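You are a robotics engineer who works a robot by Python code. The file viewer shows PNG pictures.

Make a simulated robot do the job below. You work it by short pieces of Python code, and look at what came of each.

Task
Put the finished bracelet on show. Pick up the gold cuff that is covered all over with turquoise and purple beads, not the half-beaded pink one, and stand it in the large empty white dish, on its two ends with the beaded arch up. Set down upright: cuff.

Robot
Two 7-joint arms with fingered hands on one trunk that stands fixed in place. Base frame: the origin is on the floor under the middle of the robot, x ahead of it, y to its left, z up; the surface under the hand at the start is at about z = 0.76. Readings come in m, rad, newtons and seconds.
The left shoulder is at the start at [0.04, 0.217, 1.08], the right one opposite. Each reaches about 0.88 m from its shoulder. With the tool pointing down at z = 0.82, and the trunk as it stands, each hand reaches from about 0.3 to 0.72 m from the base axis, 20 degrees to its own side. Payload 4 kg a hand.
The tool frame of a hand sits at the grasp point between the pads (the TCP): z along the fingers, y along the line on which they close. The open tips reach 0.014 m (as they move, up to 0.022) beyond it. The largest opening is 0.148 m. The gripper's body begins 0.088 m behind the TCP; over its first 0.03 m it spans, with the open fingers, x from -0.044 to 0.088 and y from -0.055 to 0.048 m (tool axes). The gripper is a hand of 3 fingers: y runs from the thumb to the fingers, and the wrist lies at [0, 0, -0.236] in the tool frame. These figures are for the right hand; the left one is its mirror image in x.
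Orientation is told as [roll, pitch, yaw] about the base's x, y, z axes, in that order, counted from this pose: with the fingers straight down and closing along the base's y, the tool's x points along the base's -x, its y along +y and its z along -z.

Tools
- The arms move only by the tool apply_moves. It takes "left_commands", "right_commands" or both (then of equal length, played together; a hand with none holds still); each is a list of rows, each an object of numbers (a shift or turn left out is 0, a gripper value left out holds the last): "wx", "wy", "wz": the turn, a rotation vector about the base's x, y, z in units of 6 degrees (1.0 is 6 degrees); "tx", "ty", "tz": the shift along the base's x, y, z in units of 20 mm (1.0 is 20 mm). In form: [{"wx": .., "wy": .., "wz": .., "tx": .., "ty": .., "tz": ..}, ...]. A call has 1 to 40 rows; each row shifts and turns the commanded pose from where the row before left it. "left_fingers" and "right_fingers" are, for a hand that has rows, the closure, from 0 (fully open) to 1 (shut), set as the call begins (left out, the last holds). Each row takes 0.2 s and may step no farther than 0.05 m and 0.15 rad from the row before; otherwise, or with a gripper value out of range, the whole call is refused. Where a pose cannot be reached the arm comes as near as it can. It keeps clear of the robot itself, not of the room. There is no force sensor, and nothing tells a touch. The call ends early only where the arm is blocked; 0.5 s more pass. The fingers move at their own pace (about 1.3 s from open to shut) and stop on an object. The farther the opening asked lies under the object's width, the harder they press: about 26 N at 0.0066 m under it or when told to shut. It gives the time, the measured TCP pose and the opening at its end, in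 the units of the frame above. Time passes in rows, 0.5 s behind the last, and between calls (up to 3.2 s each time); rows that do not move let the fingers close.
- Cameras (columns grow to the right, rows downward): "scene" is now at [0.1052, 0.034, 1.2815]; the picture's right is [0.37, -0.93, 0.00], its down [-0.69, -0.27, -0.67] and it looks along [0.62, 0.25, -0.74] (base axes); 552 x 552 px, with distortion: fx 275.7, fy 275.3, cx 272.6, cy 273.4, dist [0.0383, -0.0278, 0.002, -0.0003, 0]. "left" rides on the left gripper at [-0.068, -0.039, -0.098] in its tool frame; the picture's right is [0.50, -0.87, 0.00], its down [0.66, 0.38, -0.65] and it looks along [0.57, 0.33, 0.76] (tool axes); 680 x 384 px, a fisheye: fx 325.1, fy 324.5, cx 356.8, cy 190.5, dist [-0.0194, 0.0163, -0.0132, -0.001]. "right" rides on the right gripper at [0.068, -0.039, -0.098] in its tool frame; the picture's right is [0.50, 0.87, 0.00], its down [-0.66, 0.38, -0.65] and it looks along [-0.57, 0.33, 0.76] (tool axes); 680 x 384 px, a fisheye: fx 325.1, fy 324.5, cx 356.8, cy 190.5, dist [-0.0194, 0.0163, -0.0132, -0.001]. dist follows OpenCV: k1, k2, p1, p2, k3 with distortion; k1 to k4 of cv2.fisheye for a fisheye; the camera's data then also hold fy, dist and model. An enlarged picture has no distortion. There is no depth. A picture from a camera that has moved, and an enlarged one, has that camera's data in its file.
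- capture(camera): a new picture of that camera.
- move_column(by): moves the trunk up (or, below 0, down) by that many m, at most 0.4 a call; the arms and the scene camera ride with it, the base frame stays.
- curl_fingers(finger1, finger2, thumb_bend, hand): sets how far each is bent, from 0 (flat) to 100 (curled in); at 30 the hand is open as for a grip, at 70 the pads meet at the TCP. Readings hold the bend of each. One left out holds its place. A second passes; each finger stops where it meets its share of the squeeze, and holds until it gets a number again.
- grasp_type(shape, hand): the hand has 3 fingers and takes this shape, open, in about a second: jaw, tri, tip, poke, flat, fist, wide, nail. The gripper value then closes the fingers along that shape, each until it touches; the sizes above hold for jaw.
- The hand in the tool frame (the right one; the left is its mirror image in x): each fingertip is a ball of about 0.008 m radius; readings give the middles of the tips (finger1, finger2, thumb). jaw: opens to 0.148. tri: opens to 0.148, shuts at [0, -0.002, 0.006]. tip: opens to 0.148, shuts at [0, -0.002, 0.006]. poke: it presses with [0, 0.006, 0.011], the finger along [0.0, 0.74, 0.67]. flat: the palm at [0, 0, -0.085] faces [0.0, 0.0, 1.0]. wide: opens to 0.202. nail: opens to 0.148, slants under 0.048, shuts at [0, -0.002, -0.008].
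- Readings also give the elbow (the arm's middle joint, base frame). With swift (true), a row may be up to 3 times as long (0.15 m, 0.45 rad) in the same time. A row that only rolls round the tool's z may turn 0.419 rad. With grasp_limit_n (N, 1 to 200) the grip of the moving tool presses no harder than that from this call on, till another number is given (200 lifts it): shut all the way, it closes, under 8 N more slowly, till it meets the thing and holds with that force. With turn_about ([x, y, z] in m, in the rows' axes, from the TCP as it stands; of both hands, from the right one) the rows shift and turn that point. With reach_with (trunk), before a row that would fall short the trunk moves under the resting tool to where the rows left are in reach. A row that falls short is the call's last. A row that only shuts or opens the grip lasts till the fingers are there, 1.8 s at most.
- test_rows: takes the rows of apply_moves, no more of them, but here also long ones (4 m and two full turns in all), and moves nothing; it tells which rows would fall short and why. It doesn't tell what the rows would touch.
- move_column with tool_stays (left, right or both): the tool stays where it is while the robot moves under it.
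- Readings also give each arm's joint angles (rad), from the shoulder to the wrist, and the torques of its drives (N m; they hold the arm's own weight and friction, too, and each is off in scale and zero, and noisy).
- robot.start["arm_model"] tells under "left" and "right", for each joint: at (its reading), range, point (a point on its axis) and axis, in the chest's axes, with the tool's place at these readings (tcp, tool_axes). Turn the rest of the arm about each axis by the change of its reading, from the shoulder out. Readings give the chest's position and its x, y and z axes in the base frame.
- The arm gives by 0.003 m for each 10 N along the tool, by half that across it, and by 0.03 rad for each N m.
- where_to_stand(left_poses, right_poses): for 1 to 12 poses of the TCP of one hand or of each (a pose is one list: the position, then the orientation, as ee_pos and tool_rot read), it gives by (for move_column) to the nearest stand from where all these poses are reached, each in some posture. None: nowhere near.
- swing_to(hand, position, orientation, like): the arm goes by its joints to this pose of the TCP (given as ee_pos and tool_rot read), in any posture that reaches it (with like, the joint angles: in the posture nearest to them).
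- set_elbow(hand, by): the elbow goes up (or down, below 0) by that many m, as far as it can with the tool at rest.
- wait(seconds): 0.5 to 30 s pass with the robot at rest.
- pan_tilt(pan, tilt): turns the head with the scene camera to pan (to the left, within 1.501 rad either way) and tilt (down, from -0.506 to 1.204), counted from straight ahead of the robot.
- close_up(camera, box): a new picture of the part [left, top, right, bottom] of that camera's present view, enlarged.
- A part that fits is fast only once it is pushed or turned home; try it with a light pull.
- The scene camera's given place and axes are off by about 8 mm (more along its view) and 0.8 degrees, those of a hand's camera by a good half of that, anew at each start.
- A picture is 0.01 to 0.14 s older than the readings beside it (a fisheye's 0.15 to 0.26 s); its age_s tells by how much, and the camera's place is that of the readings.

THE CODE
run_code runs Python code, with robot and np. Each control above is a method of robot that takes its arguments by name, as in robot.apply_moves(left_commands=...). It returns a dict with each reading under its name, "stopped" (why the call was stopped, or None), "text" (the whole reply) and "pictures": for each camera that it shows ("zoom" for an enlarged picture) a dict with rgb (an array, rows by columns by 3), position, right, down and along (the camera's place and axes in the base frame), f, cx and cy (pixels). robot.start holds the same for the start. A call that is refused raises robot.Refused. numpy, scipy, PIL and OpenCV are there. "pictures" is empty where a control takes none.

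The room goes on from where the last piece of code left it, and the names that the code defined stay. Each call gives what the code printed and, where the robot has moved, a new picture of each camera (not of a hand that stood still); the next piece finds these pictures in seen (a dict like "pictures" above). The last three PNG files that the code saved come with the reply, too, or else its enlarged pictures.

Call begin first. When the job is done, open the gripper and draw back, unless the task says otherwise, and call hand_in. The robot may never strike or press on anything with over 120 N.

Request:
begin()

```text
The code runs in /workdir/runs/start0.
time_s: 0.0
left_ee_pos: [0.3652, 0.4598, 1.039]
left_tool_rot: [0.0, 0.002, 0.002]
left_opening: 0.1479
left_shape: jaw
left_bend: [30.0, 30.0, 30.0]
left_fingertips: [[-0.071, 0.0415, 0.0063], [0.0708, 0.042, 0.0067], [0.0001, -0.0816, 0.0057]]
left_joint angles: [-0.07, 2.217, 0.098, 1.824, -1.466, 1.712, -1.831]
left_joint torques: [7.82, 12.19, 5.07, -3.33, 0.03, 0.08, 0.01]
left_elbow: [0.0836, 0.5081, 1.2982]
right_ee_pos: [0.5225, -0.014, 1.0784]
right_tool_rot: [0.001, 0.002, -0.002]
right_opening: 0.1478
right_shape: jaw
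right_bend: [30.0, 30.0, 30.0]
right_fingertips: [[0.0707, 0.0411, 0.0066], [-0.072, 0.041, 0.0058], [-0.0003, -0.0821, 0.0063]]
right_joint angles: [2.058, 0.147, -1.621, 1.185, -1.909, 2.206, 1.862]
right_joint torques: [12.76, 3.3, 5.29, -2.63, -0.05, -0.4, 0.01]
right_elbow: [0.3641, -0.2398, 1.2508]
trunk travel left (down, up): [-0.25, 0.256]
chest position: [0.005, 0.0026, 1.0795]
chest axes: [[1.0, 0.0, -0.0039], [0.0, 1.0, -0.0018], [0.0039, 0.0018, 1.0]]
head pan, tilt: [0.377, 0.831]
at 0 s; pictures: scene, right, left
```

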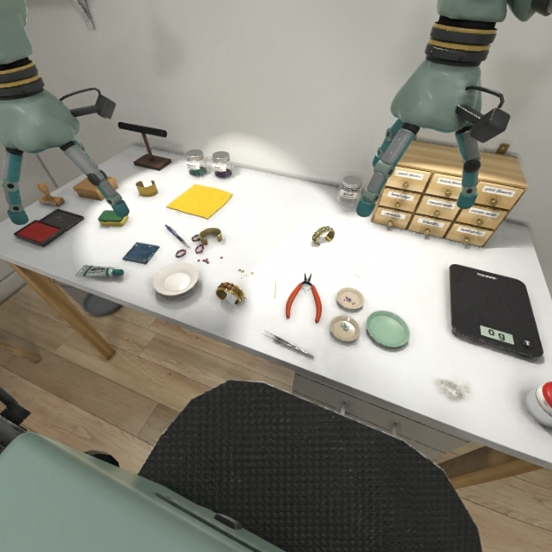

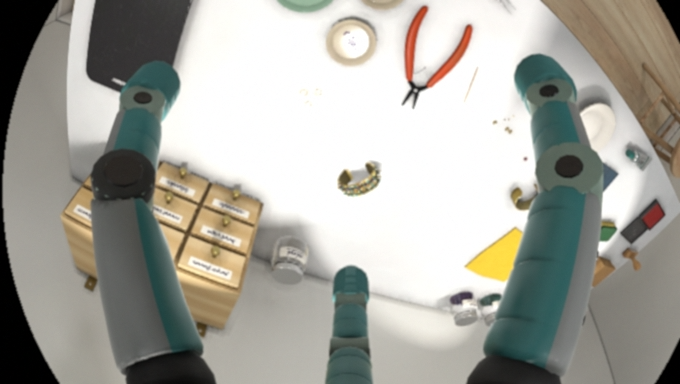

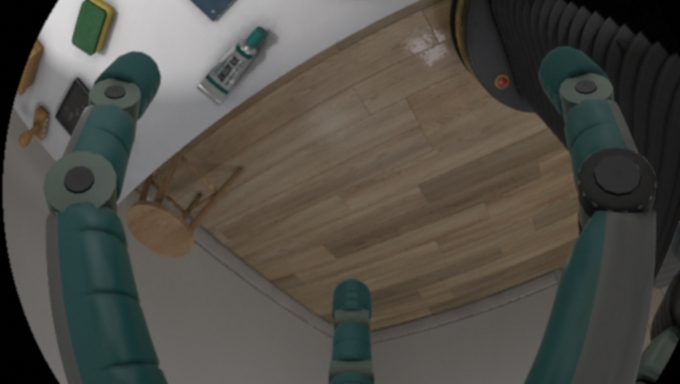

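```python
from PIL import Image
print(robot.start.keys())
for c,p in robot.start['pictures'].items():
    print(c,{k:(v if k!='rgb' else v.shape) for k,v in p.items()})
def zoom(cam,box,name):
    r=robot.close_up(camera=cam,box=box)
    p=r['pictures']['zoom']
    Image.fromarray(p['rgb']).save(name)
    return p
z1=zoom('scene',[140,235,260,335],'z1.png')
z2=zoom('scene',[290,205,355,270],'z2.png')
z3=zoom('scene',[115,165,245,275],'z3.png')
print({k:(v if k!='rgb' else v.shape) for k,v in z1.items()})
```

```text
dict_keys(['stopped', 'text', 'time_s', 'left_ee_pos', 'left_tool_rot', 'left_opening', 'left_shape', 'left_bend', 'left_fingertips', 'left_joint angles', 'left_joint torques', 'left_elbow', 'right_ee_pos', 'right_tool_rot', 'right_opening', 'right_shape', 'right_bend', 'right_fingertips', 'right_joint angles', 'right_joint torques', 'right_elbow', 'trunk travel left (down, up)', 'chest position', 'chest axes', 'head pan, tilt', 'pictures', 'arm_model'])
scene {'position': array([0.1052, 0.034 , 1.2815]), 'right': array([ 3.680e-01, -9.298e-01,  3.000e-04]), 'down': array([-0.6887, -0.2728, -0.6718]), 'along': array([ 0.6247,  0.247 , -0.7408]), 'f': 275.7, 'cx': 272.6, 'cy': 273.4, 'fy': 275.3, 'dist': array([ 0.0383, -0.0278,  0.002 , -0.0003,  0.    ]), 'model': 'radial', 'age_s': 0.021, 'rgb': (552, 552, 3)}
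right {'position': array([ 0.4535, -0.0543,  1.1768]), 'right': array([-0.4993,  0.8665,  0.0014]), 'down': array([0.6571, 0.3775, 0.6525]), 'along': array([ 0.5649,  0.3267, -0.7578]), 'f': 325.1, 'cx': 356.8, 'cy': 190.5, 'fy': 324.5, 'dist': array([-0.0194,  0.0163, -0.0132, -0.001 ]), 'model': 'fisheye', 'age_s': 0.219, 'rgb': (384, 680, 3)}
left {'position': array([0.4317, 0.4205, 1.1368]), 'right': array([-0.4992, -0.8665,  0.0011]), 'down': array([-0.6553,  0.3784,  0.6537]), 'along': array([-0.5669,  0.3257, -0.7567]), 'f': 325.1, 'cx': 356.8, 'cy': 190.5, 'fy': 324.5, 'dist': array([-0.0194,  0.0163, -0.0132, -0.001 ]), 'model': 'fisheye', 'age_s': 0.171, 'rgb': (384, 680, 3)}
{'position': array([0.1052, 0.034 , 1.2815]), 'right': array([ 3.680e-01, -9.298e-01,  3.000e-04]), 'down': array([-0.6887, -0.2728, -0.6718]), 'along': array([ 0.6247,  0.247 , -0.7408]), 'f': 1279.1, 'cx': 610.2, 'cy': 222.5, 'age_s': 0.021, 'rgb': (552, 552, 3)}
at 0 s; pictures: z1.png, z2.png, z3.png
```

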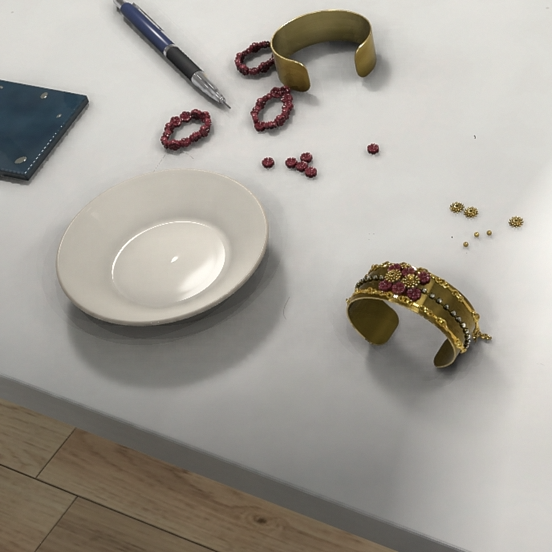

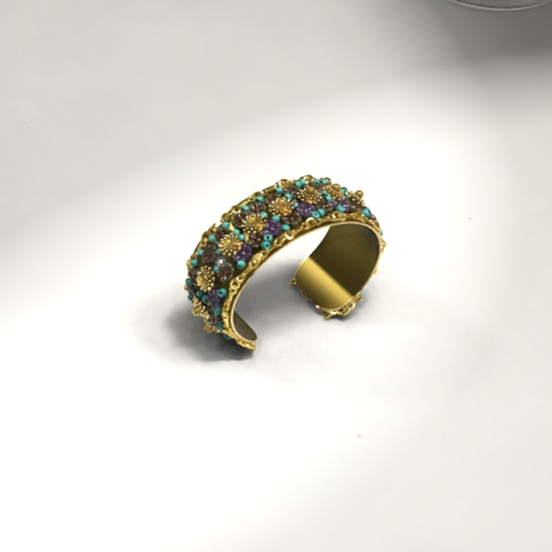

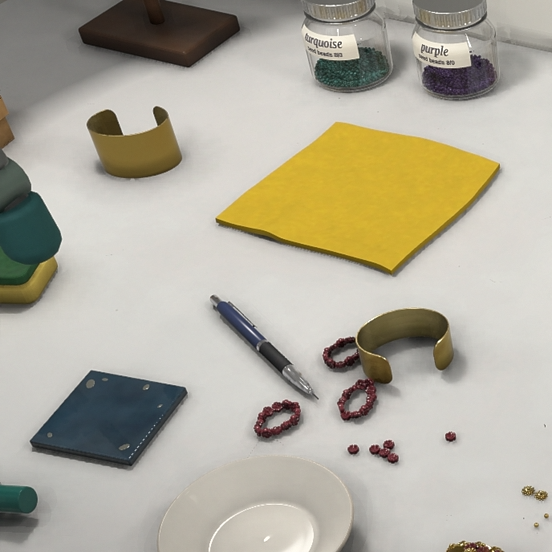

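```python
import cv2
def ray(p,u,v):
    if 'dist' in p and p.get('model')=='fisheye':
        K=np.array([[p['f'],0,p['cx']],[0,p['fy'],p['cy']],[0,0,1]])
        xy=cv2.fisheye.undistortPoints(np.array([[[u,v]]],float),K,np.array(p['dist'],float))[0,0]
    elif 'dist' in p:
        K=np.array([[p['f'],0,p['cx']],[0,p['fy'],p['cy']],[0,0,1]])
        xy=cv2.undistortPoints(np.array([[[u,v]]],float),K,np.array(p['dist'],float))[0,0]
    else:
        xy=np.array([(u-p['cx'])/p['f'],(v-p['cy'])/p.get('fy',p['f'])])
    d=xy[0]*np.array(p['right'])+xy[1]*np.array(p['down'])+np.array(p['along'])
    return np.array(p['position']),d/np.linalg.norm(d)
def hit(p,u,v,z=0.76):
    o,d=ray(p,u,v); return o+d*(z-o[2])/d[2]
def proj(p,X):
    X=np.array(X,float)-p['position']
    c=np.array([X@p['right'],X@p['down'],X@p['along']])
    if 'dist' in p:
        K=np.array([[p['f'],0,p['cx']],[0,p['fy'],p['cy']],[0,0,1]])
        if p.get('model')=='fisheye':
            return cv2.fisheye.projectPoints(c.reshape(1,1,3),np.zeros(3),np.zeros(3),K,np.array(p['dist'],float))[0].ravel()
        return cv2.projectPoints(c.reshape(1,1,3),np.zeros(3),np.zeros(3),K,np.array(p['dist'],float))[0].ravel()
    return np.array([p['cx']+p['f']*c[0]/c[2],p['cy']+p.get('fy',p['f'])*c[1]/c[2]])
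def tri(rays):
    A=np.zeros((3,3));b=np.zeros(3)
    for o,d in rays:
        M=np.eye(3)-np.outer(d,d);A+=M;b+=M@o
    X=np.linalg.solve(A,b)
    return X,[float(np.linalg.norm(np.cross(X-o,d))) for o,d in rays]
np.set_printoptions(precision=4,suppress=True)
z4=zoom('right',[325,143,395,213],'z4.png')
print({k:(v if k!='rgb' else v.shape) for k,v in z4.items()})
S=robot.start['pictures']
print(hit(z2,235,345),hit(z2,330,310))
print('dish',hit(z1,168,260))
print('pliers',tri([ray(S['scene'],307,282),ray(S['right'],414,90)]))
print('pliers h',tri([ray(S['scene'],287.5,318),ray(S['right'],470,26)]),tri([ray(S['scene'],317.5,322),ray(S['right'],424,7)]))
print('small dish',tri([ray(S['scene'],350,299),ray(S['right'],351.5,41)]))
print(robot.start['arm_model'])
```

```text
{'position': array([ 0.4535, -0.0543,  1.1768]), 'right': array([-0.4993,  0.8665,  0.0014]), 'down': array([0.6571, 0.3775, 0.6525]), 'along': array([ 0.5649,  0.3267, -0.7578]), 'f': 2536.7, 'cx': 314.4, 'cy': 439.6, 'age_s': 0.219, 'rgb': (680, 680, 3)}
[0.6896 0.1292 0.76  ] [0.7183 0.1042 0.76  ]
dish [0.4324 0.4183 0.76  ]
pliers (array([0.5763, 0.1195, 0.7253]), [0.004267088290411662, 0.004267088290411705])
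pliers h (array([0.4465, 0.1276, 0.7336]), [0.005132611966321221, 0.005132611966321151]) (array([0.4622, 0.0592, 0.7333]), [0.005749161670223074, 0.005749161670223017])
small dish (array([0.5561, 0.002 , 0.7334]), [0.006059587421652086, 0.006059587421652096])
{'left': {'at': [-0.06912, 2.21587, 0.09721, 1.82335, -1.46608, 1.71269, -1.83068], 'range': [[-1.15192, 2.96706], [-0.40143, 2.56563], [-2.56563, 2.56563], [0.03491, 2.51327], [-2.86234, 2.86234], [-2.86234, 2.86234], [-3.00197, 3.00197]], 'point': [[0.0358, 0.1445, 0.0012], [0.0358, 0.2146, 0.0014], [0.0401, 0.302, 0.0672], [0.0802, 0.5043, 0.2214], [0.1738, 0.5043, 0.2267], [0.3546, 0.456, 0.2005], [0.3549, 0.4562, 0.1456]], 'axis': [[0.0, -1.0, -0.0018], [0.9979, 0.0001, -0.0652], [-0.0392, -0.798, -0.6014], [0.0449, 0.5999, -0.7988], [-0.9568, 0.2559, 0.1383], [-0.227, 0.8352, 0.501], [-0.0068, -0.0028, 1.0]], 'slides': [False, False, False, False, False, False, False], 'tcp': [0.3562, 0.4567, -0.0351], 'tool_axes': [[-1.0, -0.0011, -0.0068], [-0.0012, 1.0, 0.0028], [0.0068, 0.0028, -1.0]]}, 'right': {'at': [2.05809, 0.14731, -1.62054, 1.18455, -1.90956, 2.2061, 1.86192], 'range': [[-1.15192, 2.96706], [-0.40143, 2.56563], [-2.56563, 2.56563], [0.03491, 2.51327], [-2.86234, 2.86234], [-2.86234, 2.86234], [-3.00197, 3.00197]], 'point': [[0.0358, -0.1484, 0.0007], [0.0358, -0.2185, 0.0006], [0.1314, -0.2347, 0.0517], [0.359, -0.2427, 0.1717], [0.4233, -0.1816, 0.2022], [0.5121, -0.0193, 0.2401], [0.5124, -0.0191, 0.1851]], 'axis': [[0.0, -1.0, -0.0018], [0.4717, 0.0016, -0.8818], [0.8722, -0.1477, 0.4663], [-0.4647, 0.0476, 0.8842], [0.4701, 0.8595, 0.2007], [-0.2441, 0.8318, -0.4985], [0.0058, 0.0037, -1.0]], 'slides': [False, False, False, False, False, False, False], 'tcp': [0.5135, -0.0184, 0.0045], 'tool_axes':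 [[-1.0, 0.002, -0.0058], [0.002, 1.0, 0.0037], [0.0058, 0.0037, -1.0]]}}
at 0 s; pictures: z4.png
```

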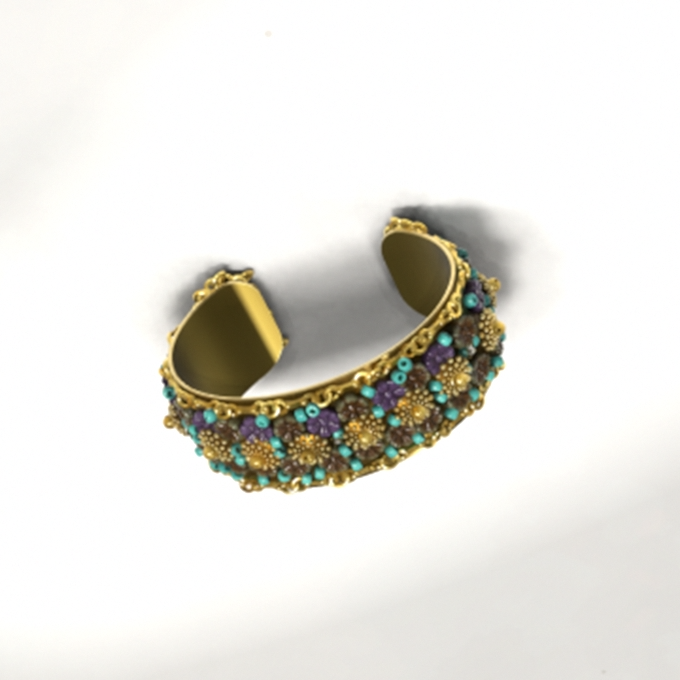

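```python
for yaw in [0,0.8,1.57,-0.8,-1.57,2.4,-2.4,3.14]:
    out=[]
    for h in ['left','right']:
        try:
            r=robot.where_to_stand(**{h+'_poses':[[0.73,0.12,0.78,0,0,yaw],[0.45,0.43,0.79,0,0,yaw]]})
            out.append(r['text'])
        except Exception as e: out.append(str(e))
    print(yaw,out)
Z=[{}]*6
for sh in ['jaw','tri','tip','nail']:
    r=robot.grasp_type(shape=sh,hand='left')
    print(sh,r['left_opening'],r['left_bend'],r['left_fingertips'])
    for c in [0.5,0.7,0.85]:
        r=robot.apply_moves(left_commands=[{'tx':0}]*3,left_fingers=c)
        print('  ',c,r['left_opening'],r['left_bend'],r['left_fingertips'])
```

```text
0 ['by: None', 'by: None']
0.8 ['by: None', 'by: None']
1.57 ['by: None', 'by: None']
-0.8 ['by: None', 'by: None']
-1.57 ['by: None', 'by: None']
2.4 ['by: None', 'by: None']
-2.4 ['by: None', 'by: None']
3.14 ['by: None', 'by: None']
jaw 0.1479 [30.0, 30.0, 30.0] [[-0.071, 0.0415, 0.0063], [0.0708, 0.042, 0.0067], [0.0001, -0.0816, 0.0057]]
   0.5 0.0735 [50.0, 50.0, 50.0] [[-0.0393, 0.0226, 0.0059], [0.0391, 0.0229, 0.0067], [0.0, -0.0454, 0.0058]]
   0.7 0.0441 [59.0, 59.0, 58.0] [[-0.0256, 0.015, 0.0049], [0.0254, 0.0158, 0.0058], [0.0, -0.0301, 0.0059]]
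   0.85 0.0215 [64.0, 64.0, 64.0] [[-0.0167, 0.0099, 0.0066], [0.0161, 0.0097, 0.0064], [0.0003, -0.0185, 0.0057]]
tri 0.1388 [31.0, 31.0, 33.0] [[-0.0694, 0.0396, 0.0075], [0.0701, 0.0402, 0.0064], [0.0003, -0.0801, 0.0067]]
   0.5 0.0727 [51.0, 51.0, 50.0] [[-0.0375, 0.0221, 0.0059], [0.038, 0.0221, 0.0057], [0.0004, -0.0452, 0.0062]]
   0.7 0.045 [58.0, 58.0, 58.0] [[-0.0259, 0.0148, 0.0061], [0.0254, 0.0149, 0.0068], [0.0003, -0.0298, 0.0055]]
   0.85 0.0225 [65.0, 65.0, 64.0] [[-0.0161, 0.0094, 0.0051], [0.0159, 0.0088, 0.0056], [-0.0005, -0.0188, 0.0062]]
tip 0.1359 [31.0, 31.0, 33.0] [[-0.0688, 0.0399, 0.0064], [0.0689, 0.0405, 0.0064], [-0.0006, -0.0806, 0.006]]
   0.5 0.0734 [50.0, 50.0, 50.0] [[-0.0382, 0.0217, 0.0062], [0.038, 0.0218, 0.0065], [0.0001, -0.0451, 0.006]]
   0.7 0.0454 [58.0, 58.0, 58.0] [[-0.0256, 0.0155, 0.0058], [0.0257, 0.0153, 0.0058], [-0.0002, -0.0296, 0.0058]]
   0.85 0.0225 [64.0, 64.0, 64.0] [[-0.0158, 0.0088, 0.0063], [0.0154, 0.0098, 0.0065], [-0.0008, -0.019, 0.0058]]
nail 0.1406 [31.0, 31.0, 32.0] [[-0.0701, 0.0402, 0.0064], [0.0703, 0.0398, 0.0067], [0.0002, -0.0817, 0.0072]]
   0.5 0.0718 [50.0, 50.0, 50.0] [[-0.0387, 0.0215, 0.0068], [0.0375, 0.0218, 0.0056], [-0.0002, -0.0449, 0.0063]]
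   0.7 0.0462 [62.0, 62.0, 51.0] [[-0.0272, 0.0144, -0.0079], [0.0258, 0.0144, -0.0087], [0.0002, -0.0297, -0.0083]]
   0.85 0.0199 [72.0, 72.0, 58.0] [[-0.0125, 0.0066, -0.0098], [0.0139, 0.0064, -0.0103], [0.0, -0.0185, -0.0087]]
at 25 s; pictures: scene, left
```

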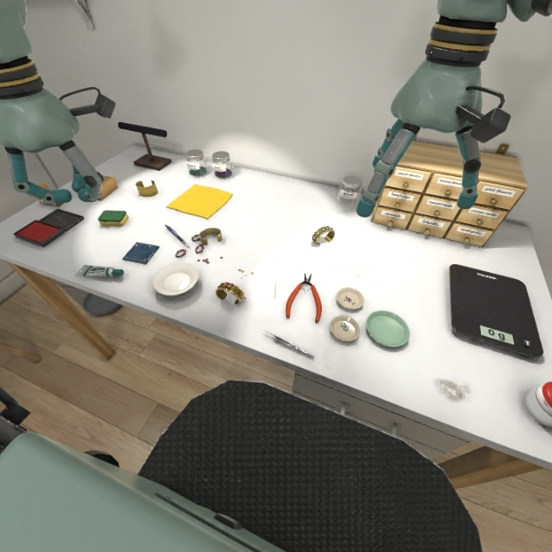

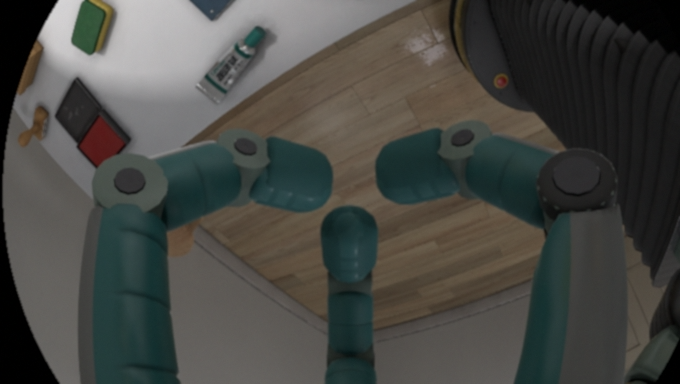

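```python
from scipy.spatial.transform import Rotation as Rot
R0=np.diag([-1.,1,-1])
def Rof(rpy): return Rot.from_euler('xyz',rpy).as_matrix()@R0
def rpyof(R): return Rot.from_matrix(R@R0.T).as_euler('xyz')
state={}
def upd(r):
    for k,v in r.items():
        if k not in('pictures','text'): state[k]=v
    return r
upd(robot.start)
def rows_to(hand,pos,R=None,step=0.03,astep=0.1,minrows=1,frm=None):
    if frm is None:
        p0=np.array(state[hand+'_ee_pos']);Ra=Rof(state[hand+'_tool_rot'])
    else: p0,Ra=frm
    d=np.array(pos)-p0
    w=np.zeros(3) if R is None else Rot.from_matrix(R@Ra.T).as_rotvec()
    n=int(max(minrows,np.ceil(np.linalg.norm(d)/step),np.ceil(np.linalg.norm(w)/astep)))
    t=d/n/0.02; a=w/n/np.radians(6)
    return [dict(tx=float(t[0]),ty=float(t[1]),tz=float(t[2]),wx=float(a[0]),wy=float(a[1]),wz=float(a[2])) for i in range(n)]
def go(hand,pos,R=None,step=0.03,astep=0.1,minrows=1,**kw):
    rows=rows_to(hand,pos,R,step,astep,minrows)
    while rows:
        r=upd(robot.apply_moves(**{hand+'_commands':rows[:40]},**kw)); rows=rows[40:]
        if r['stopped']: print('STOPPED',r['stopped']); break
    print(hand,np.array(r[hand+'_ee_pos']),np.array(r[hand+'_tool_rot']),'open',r[hand+'_opening'],'elbow',r[hand+'_elbow'])
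    return r
def cap(cam): return robot.capture(camera=cam)['pictures'][cam]
upd(robot.grasp_type(shape='jaw',hand='left'))
r=upd(robot.apply_moves(left_commands=[{'tx':0}]*3,left_fingers=0.8))
zl=zoom('scene',[0,100,130,230],'z1.png')
views=[S['right']]
r=go('right',[0.52,-0.014,0.96]); views.append(cap('right'))
za=zoom('right',[300,120,440,260],'z2.png')
```

```text
right [ 0.5203 -0.0151  0.9616] [-0.001  0.004 -0.002] open 0.1478 elbow [0.3904, -0.2644, 1.1744]
at 31 s; pictures: scene, right, left, z1.png, z2.png
```

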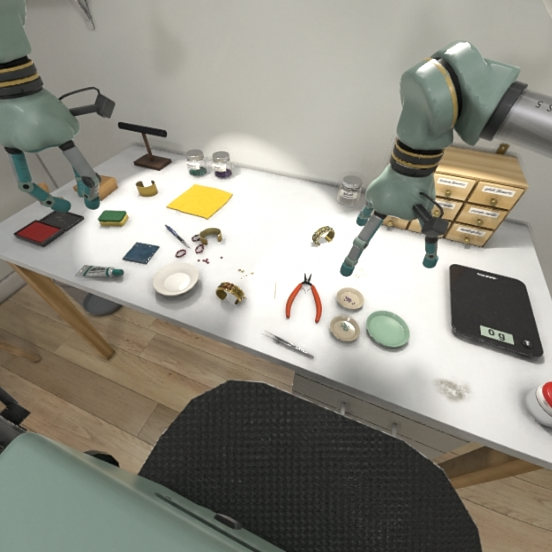

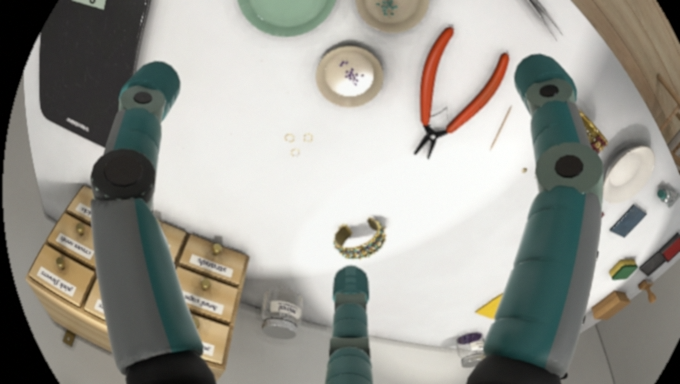

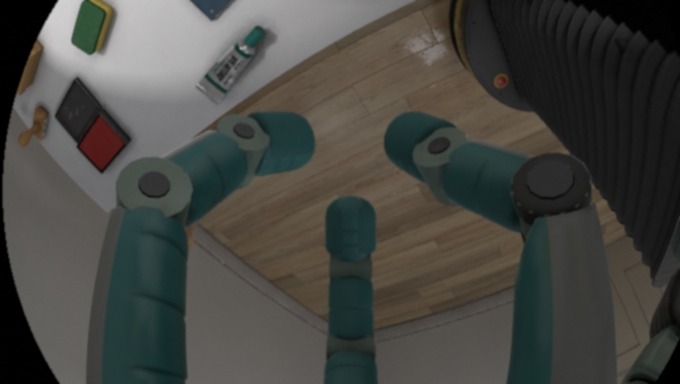

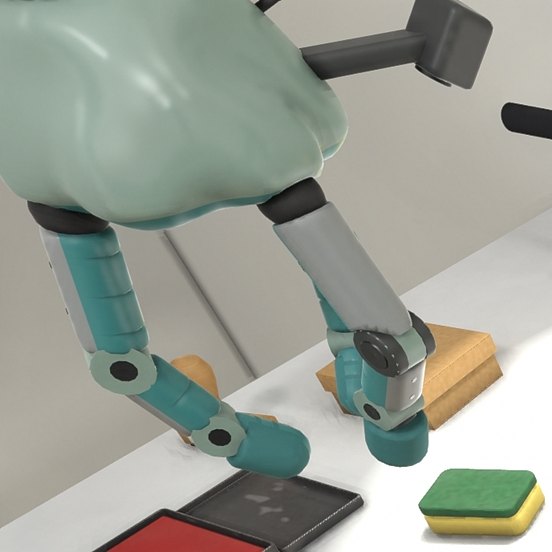

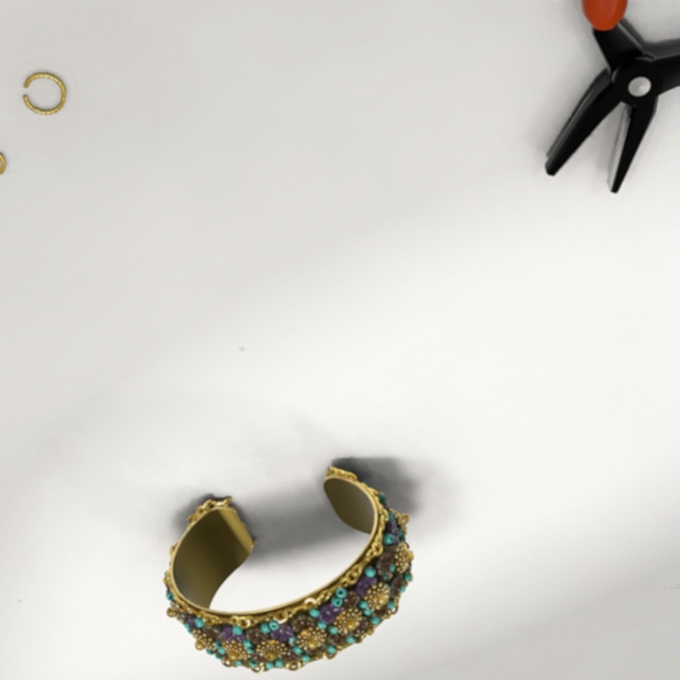

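```python
def zoom_at(cam,X,half,name=None):
    p=cap(cam); u,v=proj(p,X)
    H,W=p['rgb'].shape[:2]
    l=int(np.clip(u-half,0,W-2*half));t=int(np.clip(v-half,0,H-2*half))
    z=robot.close_up(camera=cam,box=[l,t,l+2*half,t+2*half])['pictures']['zoom']
    if name: Image.fromarray(z['rgb']).save(name)
    return p,z
print(tri([ray(S['right'],414,90),ray(views[1],433,136)]))
print(tri([ray(z4,232,272),ray(za,216,498)]),tri([ray(z4,395,220),ray(za,334,468)]))
C=np.array([0.71,0.115,0.78])
zs=[z4,za]
r=go('right',[0.62,0.02,0.95]); p,z=zoom_at('right',C,55,'z1.png'); views.append(p); zs.append(z)
r=go('right',[0.60,0.13,0.95],Rof([0,0,0.0])); p,z=zoom_at('right',C,55,'z2.png'); views.append(p); zs.append(z)
```

```text
(array([0.5593, 0.0963, 0.7778]), [0.0014043660487529626, 0.0014043660487530433])
(array([0.7333, 0.0887, 0.7597]), [0.0005101324720958472, 0.0005101324720958849]) (array([0.7031, 0.1095, 0.7633]), [0.0005517987737788304, 0.000551798773778905])
right [0.6206 0.0192 0.9502] [ 0.     0.007 -0.002] open 0.1478 elbow [0.3909, -0.1474, 1.1609]
right [0.6086 0.0869 0.9519] [ 0.004 -0.008 -0.002] open 0.1478 elbow [0.358, -0.0473, 1.1432]
at 34 s; pictures: scene, right, z1.png, z2.png
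```

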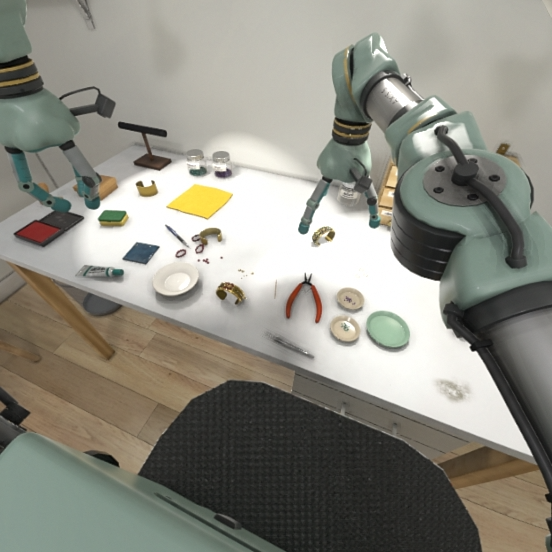

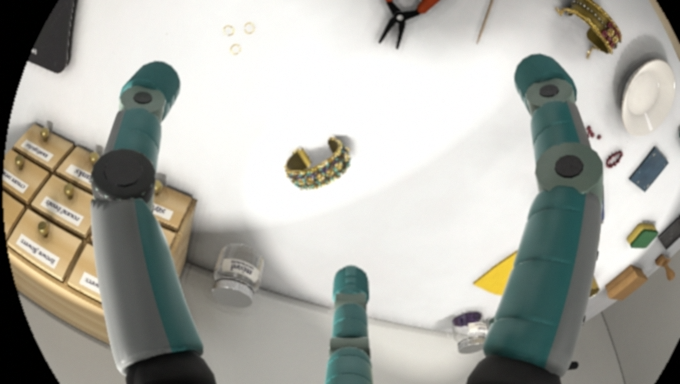

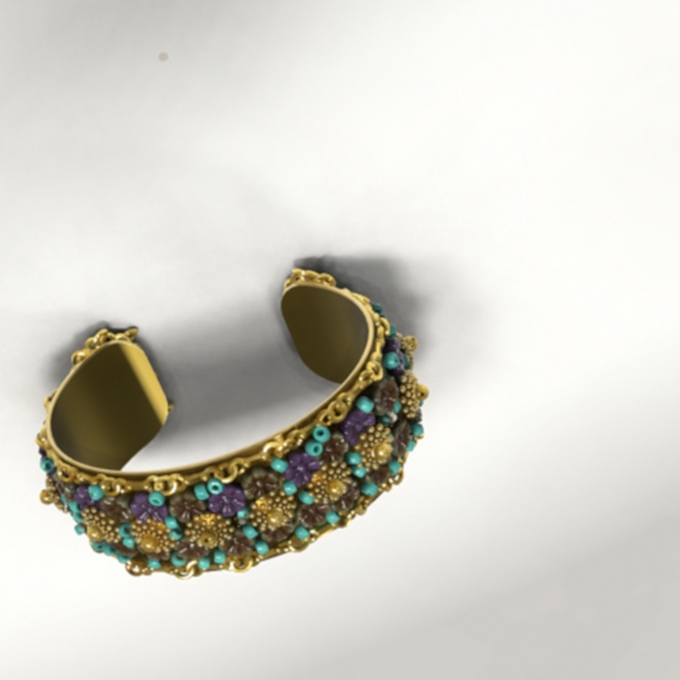

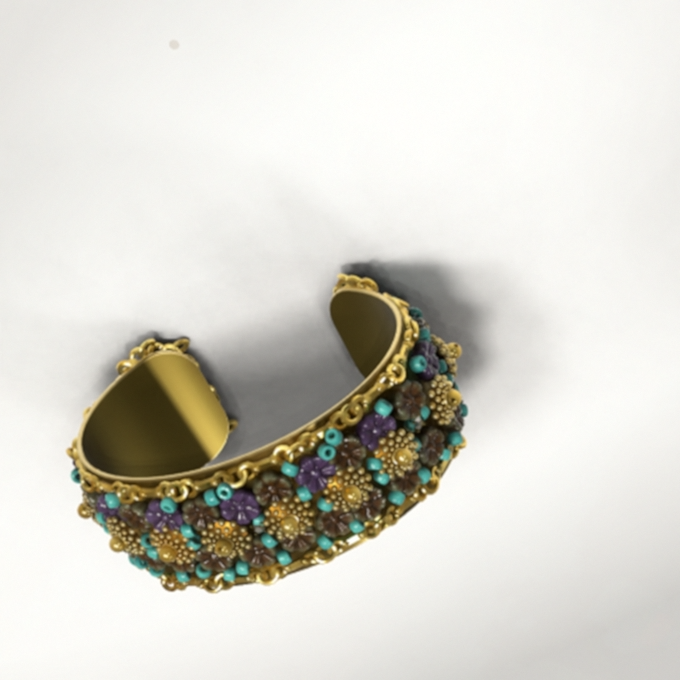

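```python
F={'spot':[(268,33),(241,349),(163,57),(174,44)],
'tq_pair':[(405,365),(341,593),(321,434),(334,438)],
'tq_hole':[(312,411),(290,624),(214,487),(225,493)],
'gold5':[(367,437),(313,644),(275,517),(291,525)],
'gold6':[(413,410),(346,624),(333,486),(352,494)],
'gold7':[(457,378),(378,600),(378,448),(402,456)],
'gold4':[(311,457),(270,655),(211,538),(225,549)],
'gold3':[(260,460),(233,652),(152,542),(168,553)],
'far':[(340,480),(295,665),(240,565),(268,575)],
'endL_near':[(248,273),(228,500),(133,331),(184,342)],
'endL_far':[(287,340),(254,545),(171,406),(236,425)],
'endR_near':[(392,222),(333,470),(296,273),(343,279)],
'tq_R':[(471,300),(391,540),(392,360),(418,363)],
}
P={}
for k,v in F.items():
    X,e=tri([ray(z,*uv) for z,uv in zip(zs,v)]);P[k]=X;print(k,X,np.array(e)*1000)
print('scene->',[ (k,proj(z2,P[k]).round()) for k in P])
```

```text
spot [0.6867 0.0693 0.752 ] [2.0573 1.7654 2.0454 0.9999]
tq_pair [0.7138 0.1156 0.7972] [2.0926 1.7229 1.9109 1.2293]
tq_hole [0.7272 0.1039 0.804 ] [1.7937 5.0552 3.2703 2.0169]
gold5 [0.728  0.1152 0.8047] [2.2366 1.7508 2.152  1.2398]
gold6 [0.721  0.1221 0.7998] [2.19   1.194  1.5407 1.0358]
gold7 [0.7136 0.1275 0.7945] [2.2    1.5288 1.8094 1.0773]
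gold4 [0.7373 0.1078 0.8053] [2.1848 1.3981 1.8719 1.4542]
gold3 [0.7456 0.1009 0.8019] [2.1875 1.5602 1.9797 1.5992]
far [0.7426 0.1178 0.8014] [2.0822 2.1888 2.4857 1.2337]
endL_near [0.7387 0.0938 0.7535] [2.0377 1.8588 2.144  1.0443]
endL_far [0.7498 0.1092 0.7551] [2.6017 1.5771 2.2912 1.164 ]
endR_near [0.7117 0.113  0.7544] [1.8946 2.0537 2.0036 0.8929]
tq_R [0.7036 0.1252 0.782 ] [2.0227 2.1914 2.0455 1.2405]
scene-> [('spot', array([408., 414.])), ('tq_pair', array([309., 223.])), ('tq_hole', array([358., 191.])), ('gold5', array([325., 180.])), ('gold6', array([296., 199.])), ('gold7', array([272., 222.])), ('gold4', array([354., 167.])), ('gold3', array([379., 165.])), ('far', array([326., 160.])), ('endL_near', array([371., 295.])), ('endL_far', array([335., 261.])), ('endR_near', array([297., 328.])), ('tq_R', array([266., 271.]))]
at 34 s; pictures: none, as the robot has not moved
```

```python
r=go('right',[0.52,-0.12,1.0],Rof([0,0,0]))
upd(robot.grasp_type(shape='jaw',hand='left'))
D=np.array([0.44,0.42,0.77])
LV=[]
def lview(X,half,name):
    p,z=zoom_at('left',X,half,name)
    z['ee']=np.array(state['left_ee_pos']); z['rot']=np.array(state['left_tool_rot']); z['full']=p
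    LV.append(z); return z
r=go('left',[0.50,0.38,0.93],Rof([0,0,0]),left_fingers=0); lview(D,110,'z1.png')
r=go('left',[0.42,0.36,0.93],Rof([0,0,-1.0])); lview(D,110,'z2.png')
r=go('left',[0.50,0.46,0.93],Rof([0,0,1.2])); lview(D,110,'z3.png')
print(r['left_joint angles'])
```

```text
right [ 0.5185 -0.123   0.9998] [-0.001  0.    -0.003] open 0.1478 elbow [0.3574, -0.3531, 1.2072]
left [0.5022 0.3778 0.928 ] [0.005 0.002 0.001] open 0.147 elbow [0.2489, 0.4506, 1.2679]
left [0.4181 0.3623 0.9327] [-0.001 -0.008 -1.004] open 0.147 elbow [0.1868, 0.4935, 1.2721]
left [0.5001 0.4605 0.9296] [-0.006  0.005  1.2  ] open 0.147 elbow [0.2307, 0.4759, 1.2592]
[-0.709, 2.339, 0.314, 1.456, -1.285, 1.379, -0.621]
at 47 s; pictures: scene, right, left, z1.png, z2.png, z3.png
```

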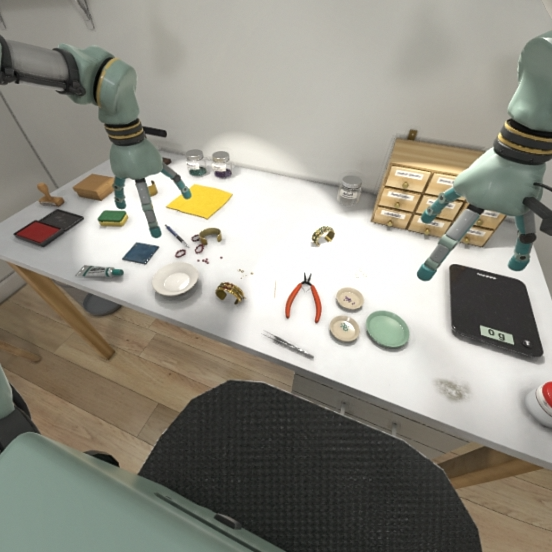

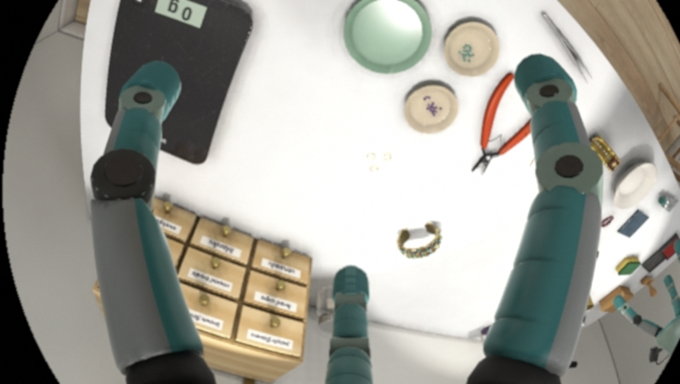

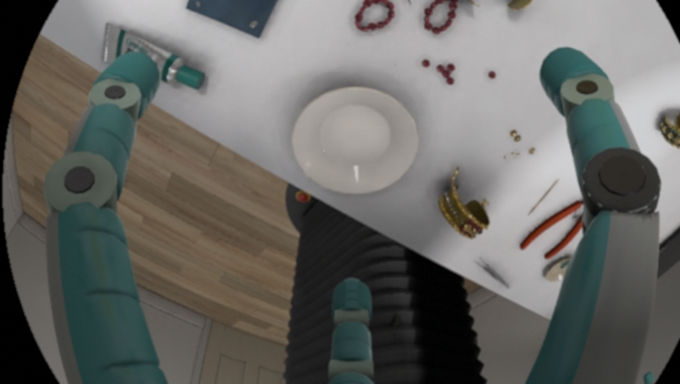

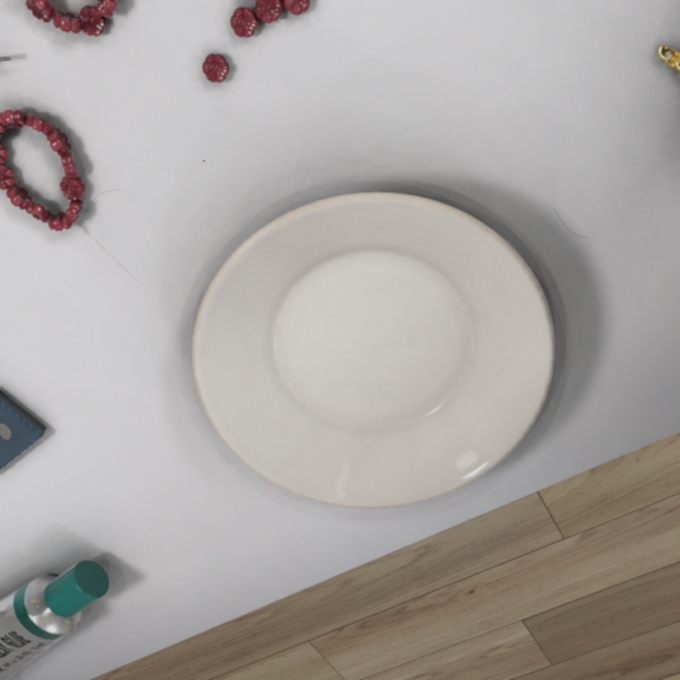

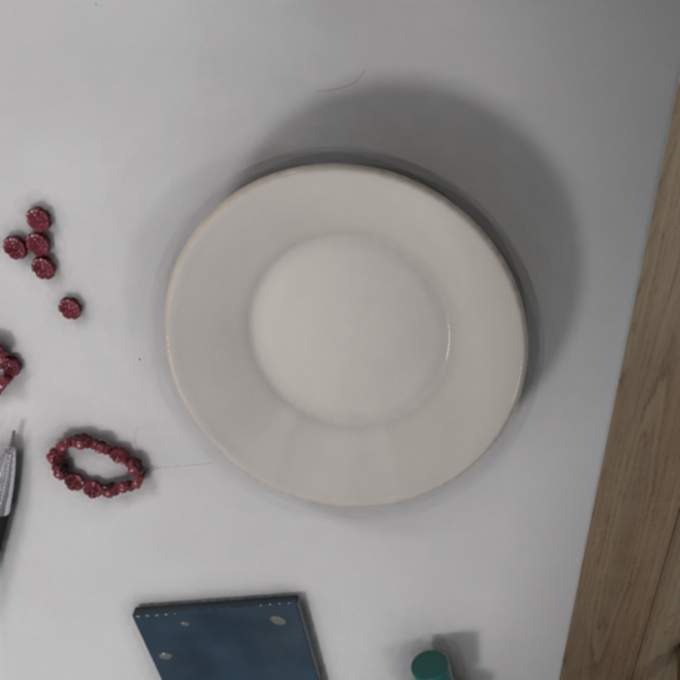

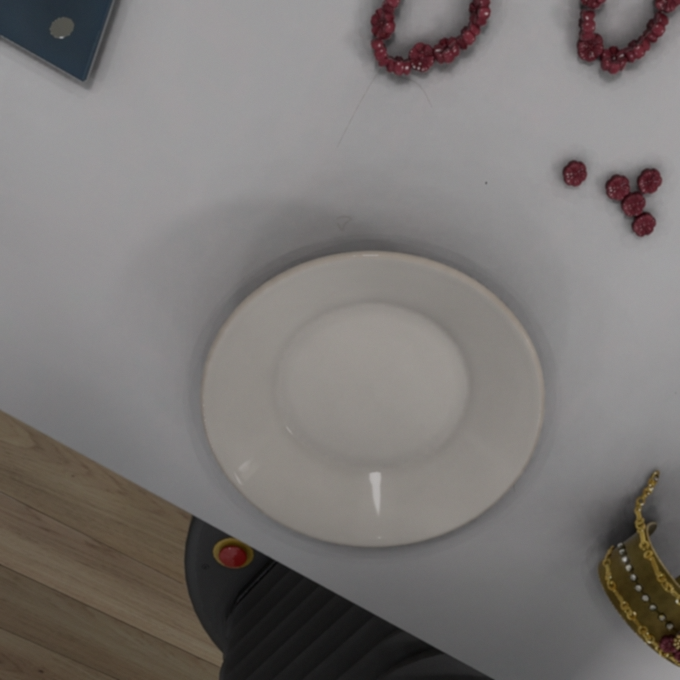

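```python
from scipy.optimize import least_squares
from scipy.ndimage import map_coordinates, gaussian_filter
def corr(z,m):
    # m: rot(3) and shift(3) in the camera's own axes
    Rc=np.stack([z['right'],z['down'],z['along']],1)
    U,_,Vt=np.linalg.svd(Rc);Rc=U@Vt
    Rn=Rc@Rot.from_rotvec(m[:3]).as_matrix()
    q=dict(z); q['right'],q['down'],q['along']=Rn[:,0],Rn[:,1],Rn[:,2]; q['position']=np.array(z['position'])+Rc@m[3:6]
    return q
FL={'dot':{0:(204,160),1:(139,359),2:(486,183)},
'A':{0:(216,67),1:(70,307),2:(574,173)},
'B':{0:(245,21),1:(44,267),2:(617,187)},
'C':{0:(268,7),1:(38,244),2:(633,204)},
'wc':{0:(46,429),1:(298,596),2:(87,80)},
'ws':{0:(3,431),1:(278,621),2:(62,28)},
'ch':{0:(664,51),2:(657,474)},
'hair':{0:(136,280),1:(212,463),2:(338,145)}}
for k,v in FL.items():
    X,e=tri([ray(LV[i],*uv) for i,uv in v.items()]);print(k,X,np.array(e)*1000)
def BA(FL,V,sp=0.0007,sr=0.002):
    keys=list(FL);n=len(V)
    X0=np.concatenate([tri([ray(V[i],*uv) for i,uv in FL[k].items()])[0] for k in keys])
    def cams(x): return [corr(corr(V[i],x[:6]),x[6+6*i:12+6*i]) for i in range(n)]
    def f(x):
        cs=cams(x);Xs=x[6+6*n:].reshape(-1,3);res=[x[:3]/0.006,x[3:6]/0.003]
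        for i in range(n): res+= [x[6+6*i:9+6*i]/sr,x[9+6*i:12+6*i]/sp]
        for k,X in zip(keys,Xs):
            for i,uv in FL[k].items(): res.append((proj(cs[i],X)-uv)/1.5)
        return np.concatenate(res)
    s=least_squares(f,np.concatenate([np.zeros(6+6*n),X0]),x_scale=0.001)
    cov=np.linalg.inv(s.jac.T@s.jac);sd=np.sqrt(np.diag(cov))
    print('cost',s.cost,'mount',s.x[:6],'sd',sd[:6])
    for j,k in enumerate(keys): print(k,s.x[6+6*n+3*j:9+6*n+3*j],sd[6+6*n+3*j:9+6*n+3*j])
    return s.x[:6],cams(s.x),dict(zip(keys,s.x[6+6*n:].reshape(-1,3)))
mL,LC,PL=BA(FL,LV)
rim={0:[(193,350),(553,345),(375,192),(375,507)],1:[(166,315),(528,350),(335,164),(355,506)],2:[(202,400),(544,395),(372,251),(375,547)]}
flo={0:[(273,340),(470,340),(370,250),(370,433)],1:[(250,325),(450,340),(345,232),(355,428)],2:[(278,385),(469,385),(372,302),(374,464)]}
def fitc(pts,cs):
    def f(x): return [np.linalg.norm(hit(cs[i],*uv,z=x[2])[:2]-x[:2])-x[3] for i in pts for uv in pts[i]]
    s=least_squares(f,[0.44,0.42,0.77,0.04]);return s.x,np.array(s.fun)*1000
print(fitc(rim,LC));print(fitc(flo,LC))
```

```text
dot [0.5171 0.4222 0.7573] [1.573  3.9311 4.0581]
A [0.5362 0.4036 0.7586] [1.5856 4.0668 4.109 ]
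B [0.5414 0.3902 0.7586] [1.478  3.8902 4.0062]
C [0.5411 0.3827 0.7593] [1.5815 3.9377 3.9715]
wc [0.4683 0.5304 0.7597] [1.8567 3.6859 4.1073]
ws [0.4773 0.541  0.7648] [1.9146 3.452  3.9235]
ch [0.4758 0.2944 0.7564] [1.6971 1.6971]
hair [0.4974 0.4645 0.7574] [1.6158 3.6687 3.7089]
cost 2.8201183101296734 mount [-0.0036  0.0052  0.0024  0.0024  0.0002  0.0002] sd [0.0049 0.0048 0.0055 0.0015 0.0029 0.0029]
dot [0.515  0.4199 0.7587] [0.0017 0.0009 0.0066]
A [0.534  0.4015 0.7601] [0.002  0.0011 0.0065]
B [0.5393 0.3882 0.7601] [0.0021 0.0013 0.0065]
C [0.5391 0.3807 0.7608] [0.0021 0.0014 0.0065]
wc [0.466  0.5278 0.7605] [0.0011 0.0022 0.0068]
ws [0.475  0.5384 0.7654] [0.0012 0.0024 0.0067]
ch [0.4761 0.292  0.7607] [0.0014 0.003  0.0069]
hair [0.4953 0.4621 0.7585] [0.0013 0.0011 0.0067]
(array([0.4396, 0.4043, 0.7837, 0.0573]), array([ 0.3145, -0.1955, -0.0411, -0.4352, -0.501 ,  0.0361,  0.0957,
        0.1633, -0.4692, -0.2021,  0.5026,  0.732 ]))
(array([0.44  , 0.4049, 0.7675, 0.0335]), array([-0.7523, -0.2112, -0.0047,  2.0116, -0.1811, -0.2545,  1.1672,
        0.5422, -0.7933,  0.466 , -0.1945, -1.7954]))
at 47 s; pictures: none, as the robot has not moved
```

```python
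def graspR(psi,theta,sgn,phi=0):
    a=np.array([np.cos(psi),np.sin(psi),0]);n=np.array([-np.sin(psi),np.cos(psi),0])
    z=-np.array([0,0,1.])*np.cos(theta)+a*np.sin(theta); y=sgn*n
    # phi>0: thumb side higher
    y2=y*np.cos(phi)+z*np.sin(phi); z2=z*np.cos(phi)-y*np.sin(phi)
    return np.stack([np.cross(y2,z2),y2,z2],1)
psi=np.radians(-40)
for sgn in [1,-1]:
  for th in [10,15,20,25,30]:
    for ph in [0,8]:
        R=graspR(psi,np.radians(th),sgn,np.radians(ph))
        pos=np.array([0.728,0.117,0.803])
        poses=[list(pos)+list(rpyof(R)),list(pos+[0,0,0.06])+list(rpyof(R))]
        print(sgn,th,ph,robot.where_to_stand(left_poses=poses)['text'])
print(state['chest position'],state['trunk travel left (down, up)'])
```

```text
1 10 0 by: None
1 10 8 by: None
1 15 0 by: None
1 15 8 by: None
1 20 0 by: None
1 20 8 by: None
1 25 0 by: None
1 25 8 by: None
1 30 0 by: 0.0
1 30 8 by: None
-1 10 0 by: None
-1 10 8 by: None
-1 15 0 by: None
-1 15 8 by: None
-1 20 0 by: None
-1 20 8 by: 0.0
-1 25 0 by: None
-1 25 8 by: 0.0
-1 30 0 by: 0.0
-1 30 8 by: 0.0
[0.0059, 0.0005, 1.0802] [-0.25, 0.256]
at 47 s; pictures: scene
```

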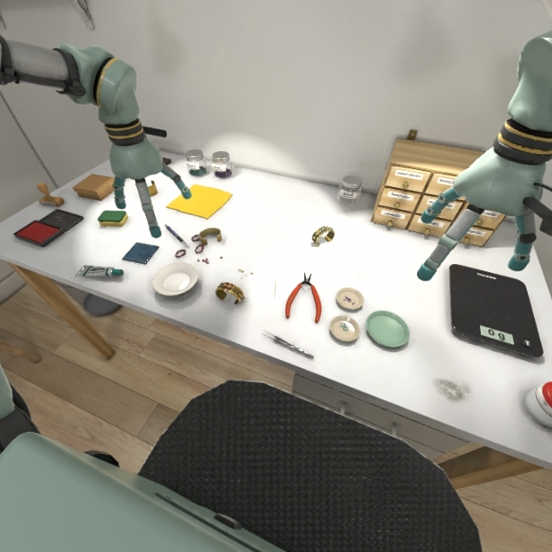

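```python
Rg=graspR(psi,np.radians(25),-1,np.radians(8))
print(rpyof(Rg))
G=np.array([0.728,0.117,0.803])
hov=G-Rg[:,2]*0.10
rows=rows_to('left',hov,Rg)
print(robot.test_rows(left_commands=rows+rows_to('left',G,Rg,frm=(hov,Rg)))['text'])
r=go('left',hov,Rg)
print(r['left_joint angles'])
Cc=np.array([0.73,0.112,0.785])
lview(Cc,80,'z1.png')
```

```text
[-0.1396  0.4363  2.4435]
left hand would fall short: row 11, 12, 13, 14, 15, 16, 17, 18 (row 11: joint 1, 2 at its end (1 is at the shoulder); short by 0.011 m and 0.035 rad; another posture of the arm reaches the last pose; with reach_with the robot looks for a place from which the rows are in reach)
left fingertips at the last pose, as now bent (base frame): [[0.657, 0.122, 0.764], [0.756, 0.04, 0.823], [0.779, 0.179, 0.809]]
left [0.64   0.2104 0.9026] [-0.154  0.321  2.127] open 0.147 elbow [0.335, 0.3972, 1.1968]
[-1.141, 2.555, 0.946, 1.428, -1.491, 1.075, 0.981]
at 51 s; pictures: scene, left, z1.png
```

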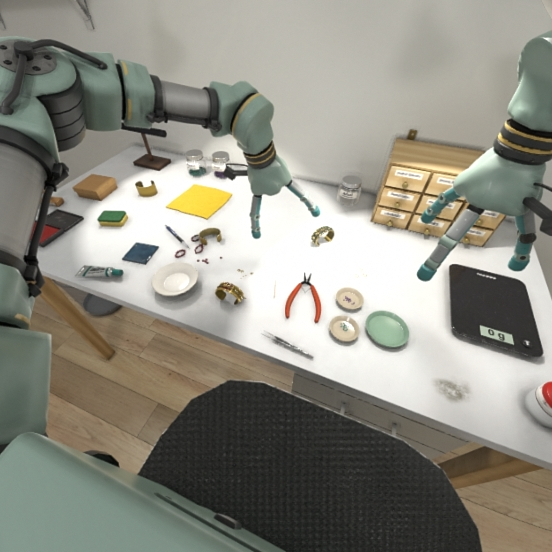

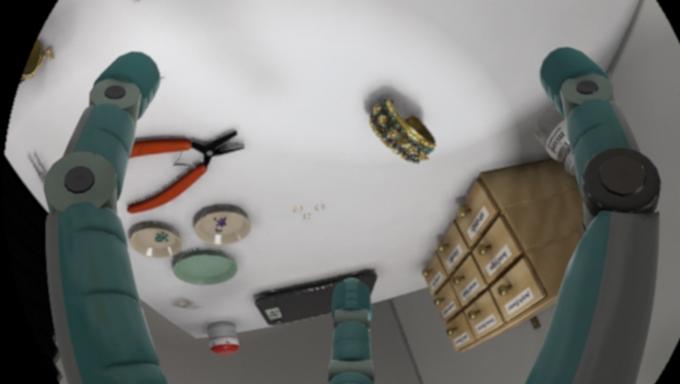

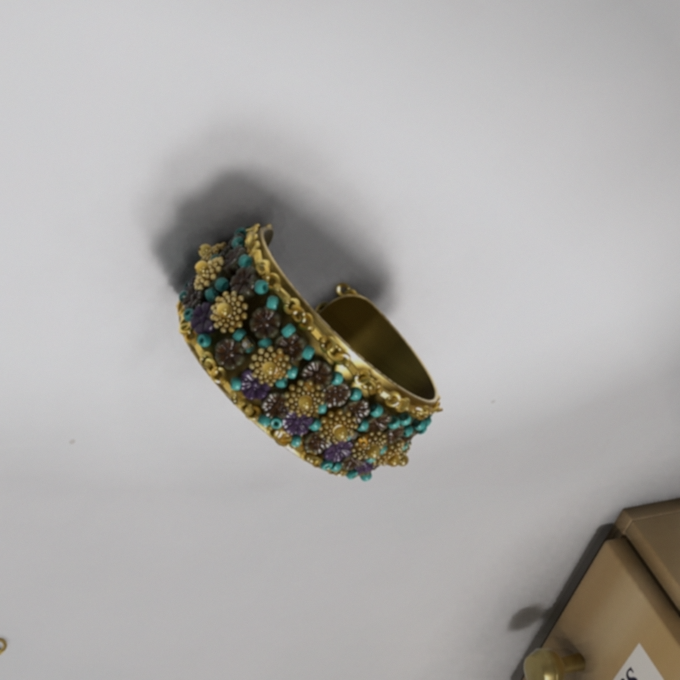

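```python
AM=robot.start['arm_model']['left']
def fk(q,m=AM,chest=None):
    T=np.eye(4);pts=[]
    for i in range(7):
        ax=np.array(m['axis'][i]);ax/=np.linalg.norm(ax);p=np.array(m['point'][i])
        pts.append(T[:3,:3]@p+T[:3,3])
        Ri=Rot.from_rotvec(ax*(q[i]-m['at'][i])).as_matrix();Ti=np.eye(4);Ti[:3,:3]=Ri;Ti[:3,3]=p-Ri@p
        T=T@Ti
    cp=np.array(state['chest position']) if chest is None else chest;ca=np.array(state['chest axes']).T
    return cp+ca@(T[:3,:3]@np.array(m['tcp'])+T[:3,3]), ca@T[:3,:3]@np.array(m['tool_axes']).T, [cp+ca@p for p in pts]
q=state['left_joint angles'];p,R,pts=fk(q);print(p,rpyof(R),pts[3])
rng=np.array(AM['range'])
def ik(pos,R,q0):
    def f(q):
        p,Rq,_=fk(q);return np.concatenate([(p-pos)*100,Rot.from_matrix(Rq@R.T).as_rotvec()*30,(q-q0)*0.005])
    s=least_squares(f,np.clip(q0,rng[:,0]+1e-3,rng[:,1]-1e-3),bounds=(rng[:,0],rng[:,1]));return s.x,np.linalg.norm(s.fun[:6])
rs=np.random.RandomState(0);sol=[]
for i in range(60):
    q,e=ik(G,Rg,rs.uniform(rng[:,0],rng[:,1]))
    if e<0.02: sol.append((min((q-rng[:,0]).min(),(rng[:,1]-q).min()),q,fk(q)[2][3]))
for s in sorted(sol,key=lambda s:-s[0])[:25]: print(round(s[0],2),s[1].round(2),s[2].round(3))
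```

```text
[0.6364 0.2111 0.9074] [-0.1602  0.3209  2.1261] [0.337  0.3979 1.198 ]
0.71 [ 1.4   0.31 -1.43  0.97  1.62 -1.31 -1.19] [0.393 0.3   1.026]
0.71 [ 1.52  0.31 -1.71  0.97 -1.99  1.14  1.31] [0.397 0.3   1.057]
0.69 [ 1.32  0.29 -1.22  0.97  1.51 -1.43 -1.19] [0.39  0.295 1.002]
0.69 [ 1.31  0.29 -1.19  0.97  1.5  -1.45 -1.19] [0.389 0.293 0.999]
0.65 [ 1.23  0.25 -0.99  0.97  1.39 -1.56 -1.2 ] [0.386 0.283 0.978]
0.65 [ 1.6   0.29 -1.92  0.97 -1.78  1.02  1.35] [0.399 0.295 1.081]
0.63 [ 1.2   0.22 -0.88  0.97  1.33 -1.62 -1.22] [0.384 0.275 0.967]
0.57 [ 1.14  0.17 -0.69  0.97  1.21 -1.72 -1.25] [0.38  0.258 0.95 ]
0.52 [ 1.1   0.12 -0.55  0.97  1.12 -1.78 -1.29] [0.377 0.244 0.94 ]
0.44 [ 1.06  0.04 -0.35  0.97  0.98 -1.85 -1.36] [0.374 0.221 0.929]
0.39 [ 1.31  0.29 -1.2   0.97 -2.48  1.45  1.12] [0.389 0.294 0.999]
0.36 [ 1.04 -0.04 -0.15  0.97  0.82 -1.9  -1.44] [0.37  0.196 0.923]
0.34 [ 1.04 -0.06 -0.12  0.97  0.8  -1.9  -1.45] [0.37  0.192 0.923]
0.29 [ 1.73  0.22 -2.27  0.97 -1.37  0.8   1.36] [0.401 0.274 1.118]
0.18 [ 1.05 -0.22  0.24  0.97  0.46 -1.91 -1.66] [0.366 0.144 0.929]
0.12 [ 1.07 -0.28  0.4   0.97  0.31 -1.88 -1.76] [0.365 0.127 0.936]
0.07 [ 1.79  0.15 -2.5   0.97 -1.05  0.68  1.28] [0.401 0.254 1.138]
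0.02 [ 1.8   0.14 -2.54  0.98  2.5  -0.66 -1.55] [0.401 0.249 1.141]
0.0 [ 1.05  0.   -0.27  0.97  2.86  1.87  0.56] [0.372 0.21  0.926]
0.0 [ 1.05  0.   -0.27  0.97  2.86  1.87  0.56] [0.372 0.21  0.926]
0.0 [ 1.05  0.   -0.27  0.97  2.86  1.87  0.56] [0.372 0.21  0.926]
0.0 [ 1.16 -0.4   0.75  0.97  2.01  1.77  0.06] [0.364 0.093 0.962]
0.0 [ 1.81 -0.35  2.57  0.97  0.98  0.82  0.13] [0.386 0.107 1.139]
0.0 [ 1.05  0.   -0.27  0.97  2.86  1.87  0.56] [0.372 0.21  0.926]
0.0 [ 1.81 -0.35  2.57  0.97  0.98  0.82  0.13] [0.386 0.107 1.139]
at 51 s; pictures: none, as the robot has not moved
```

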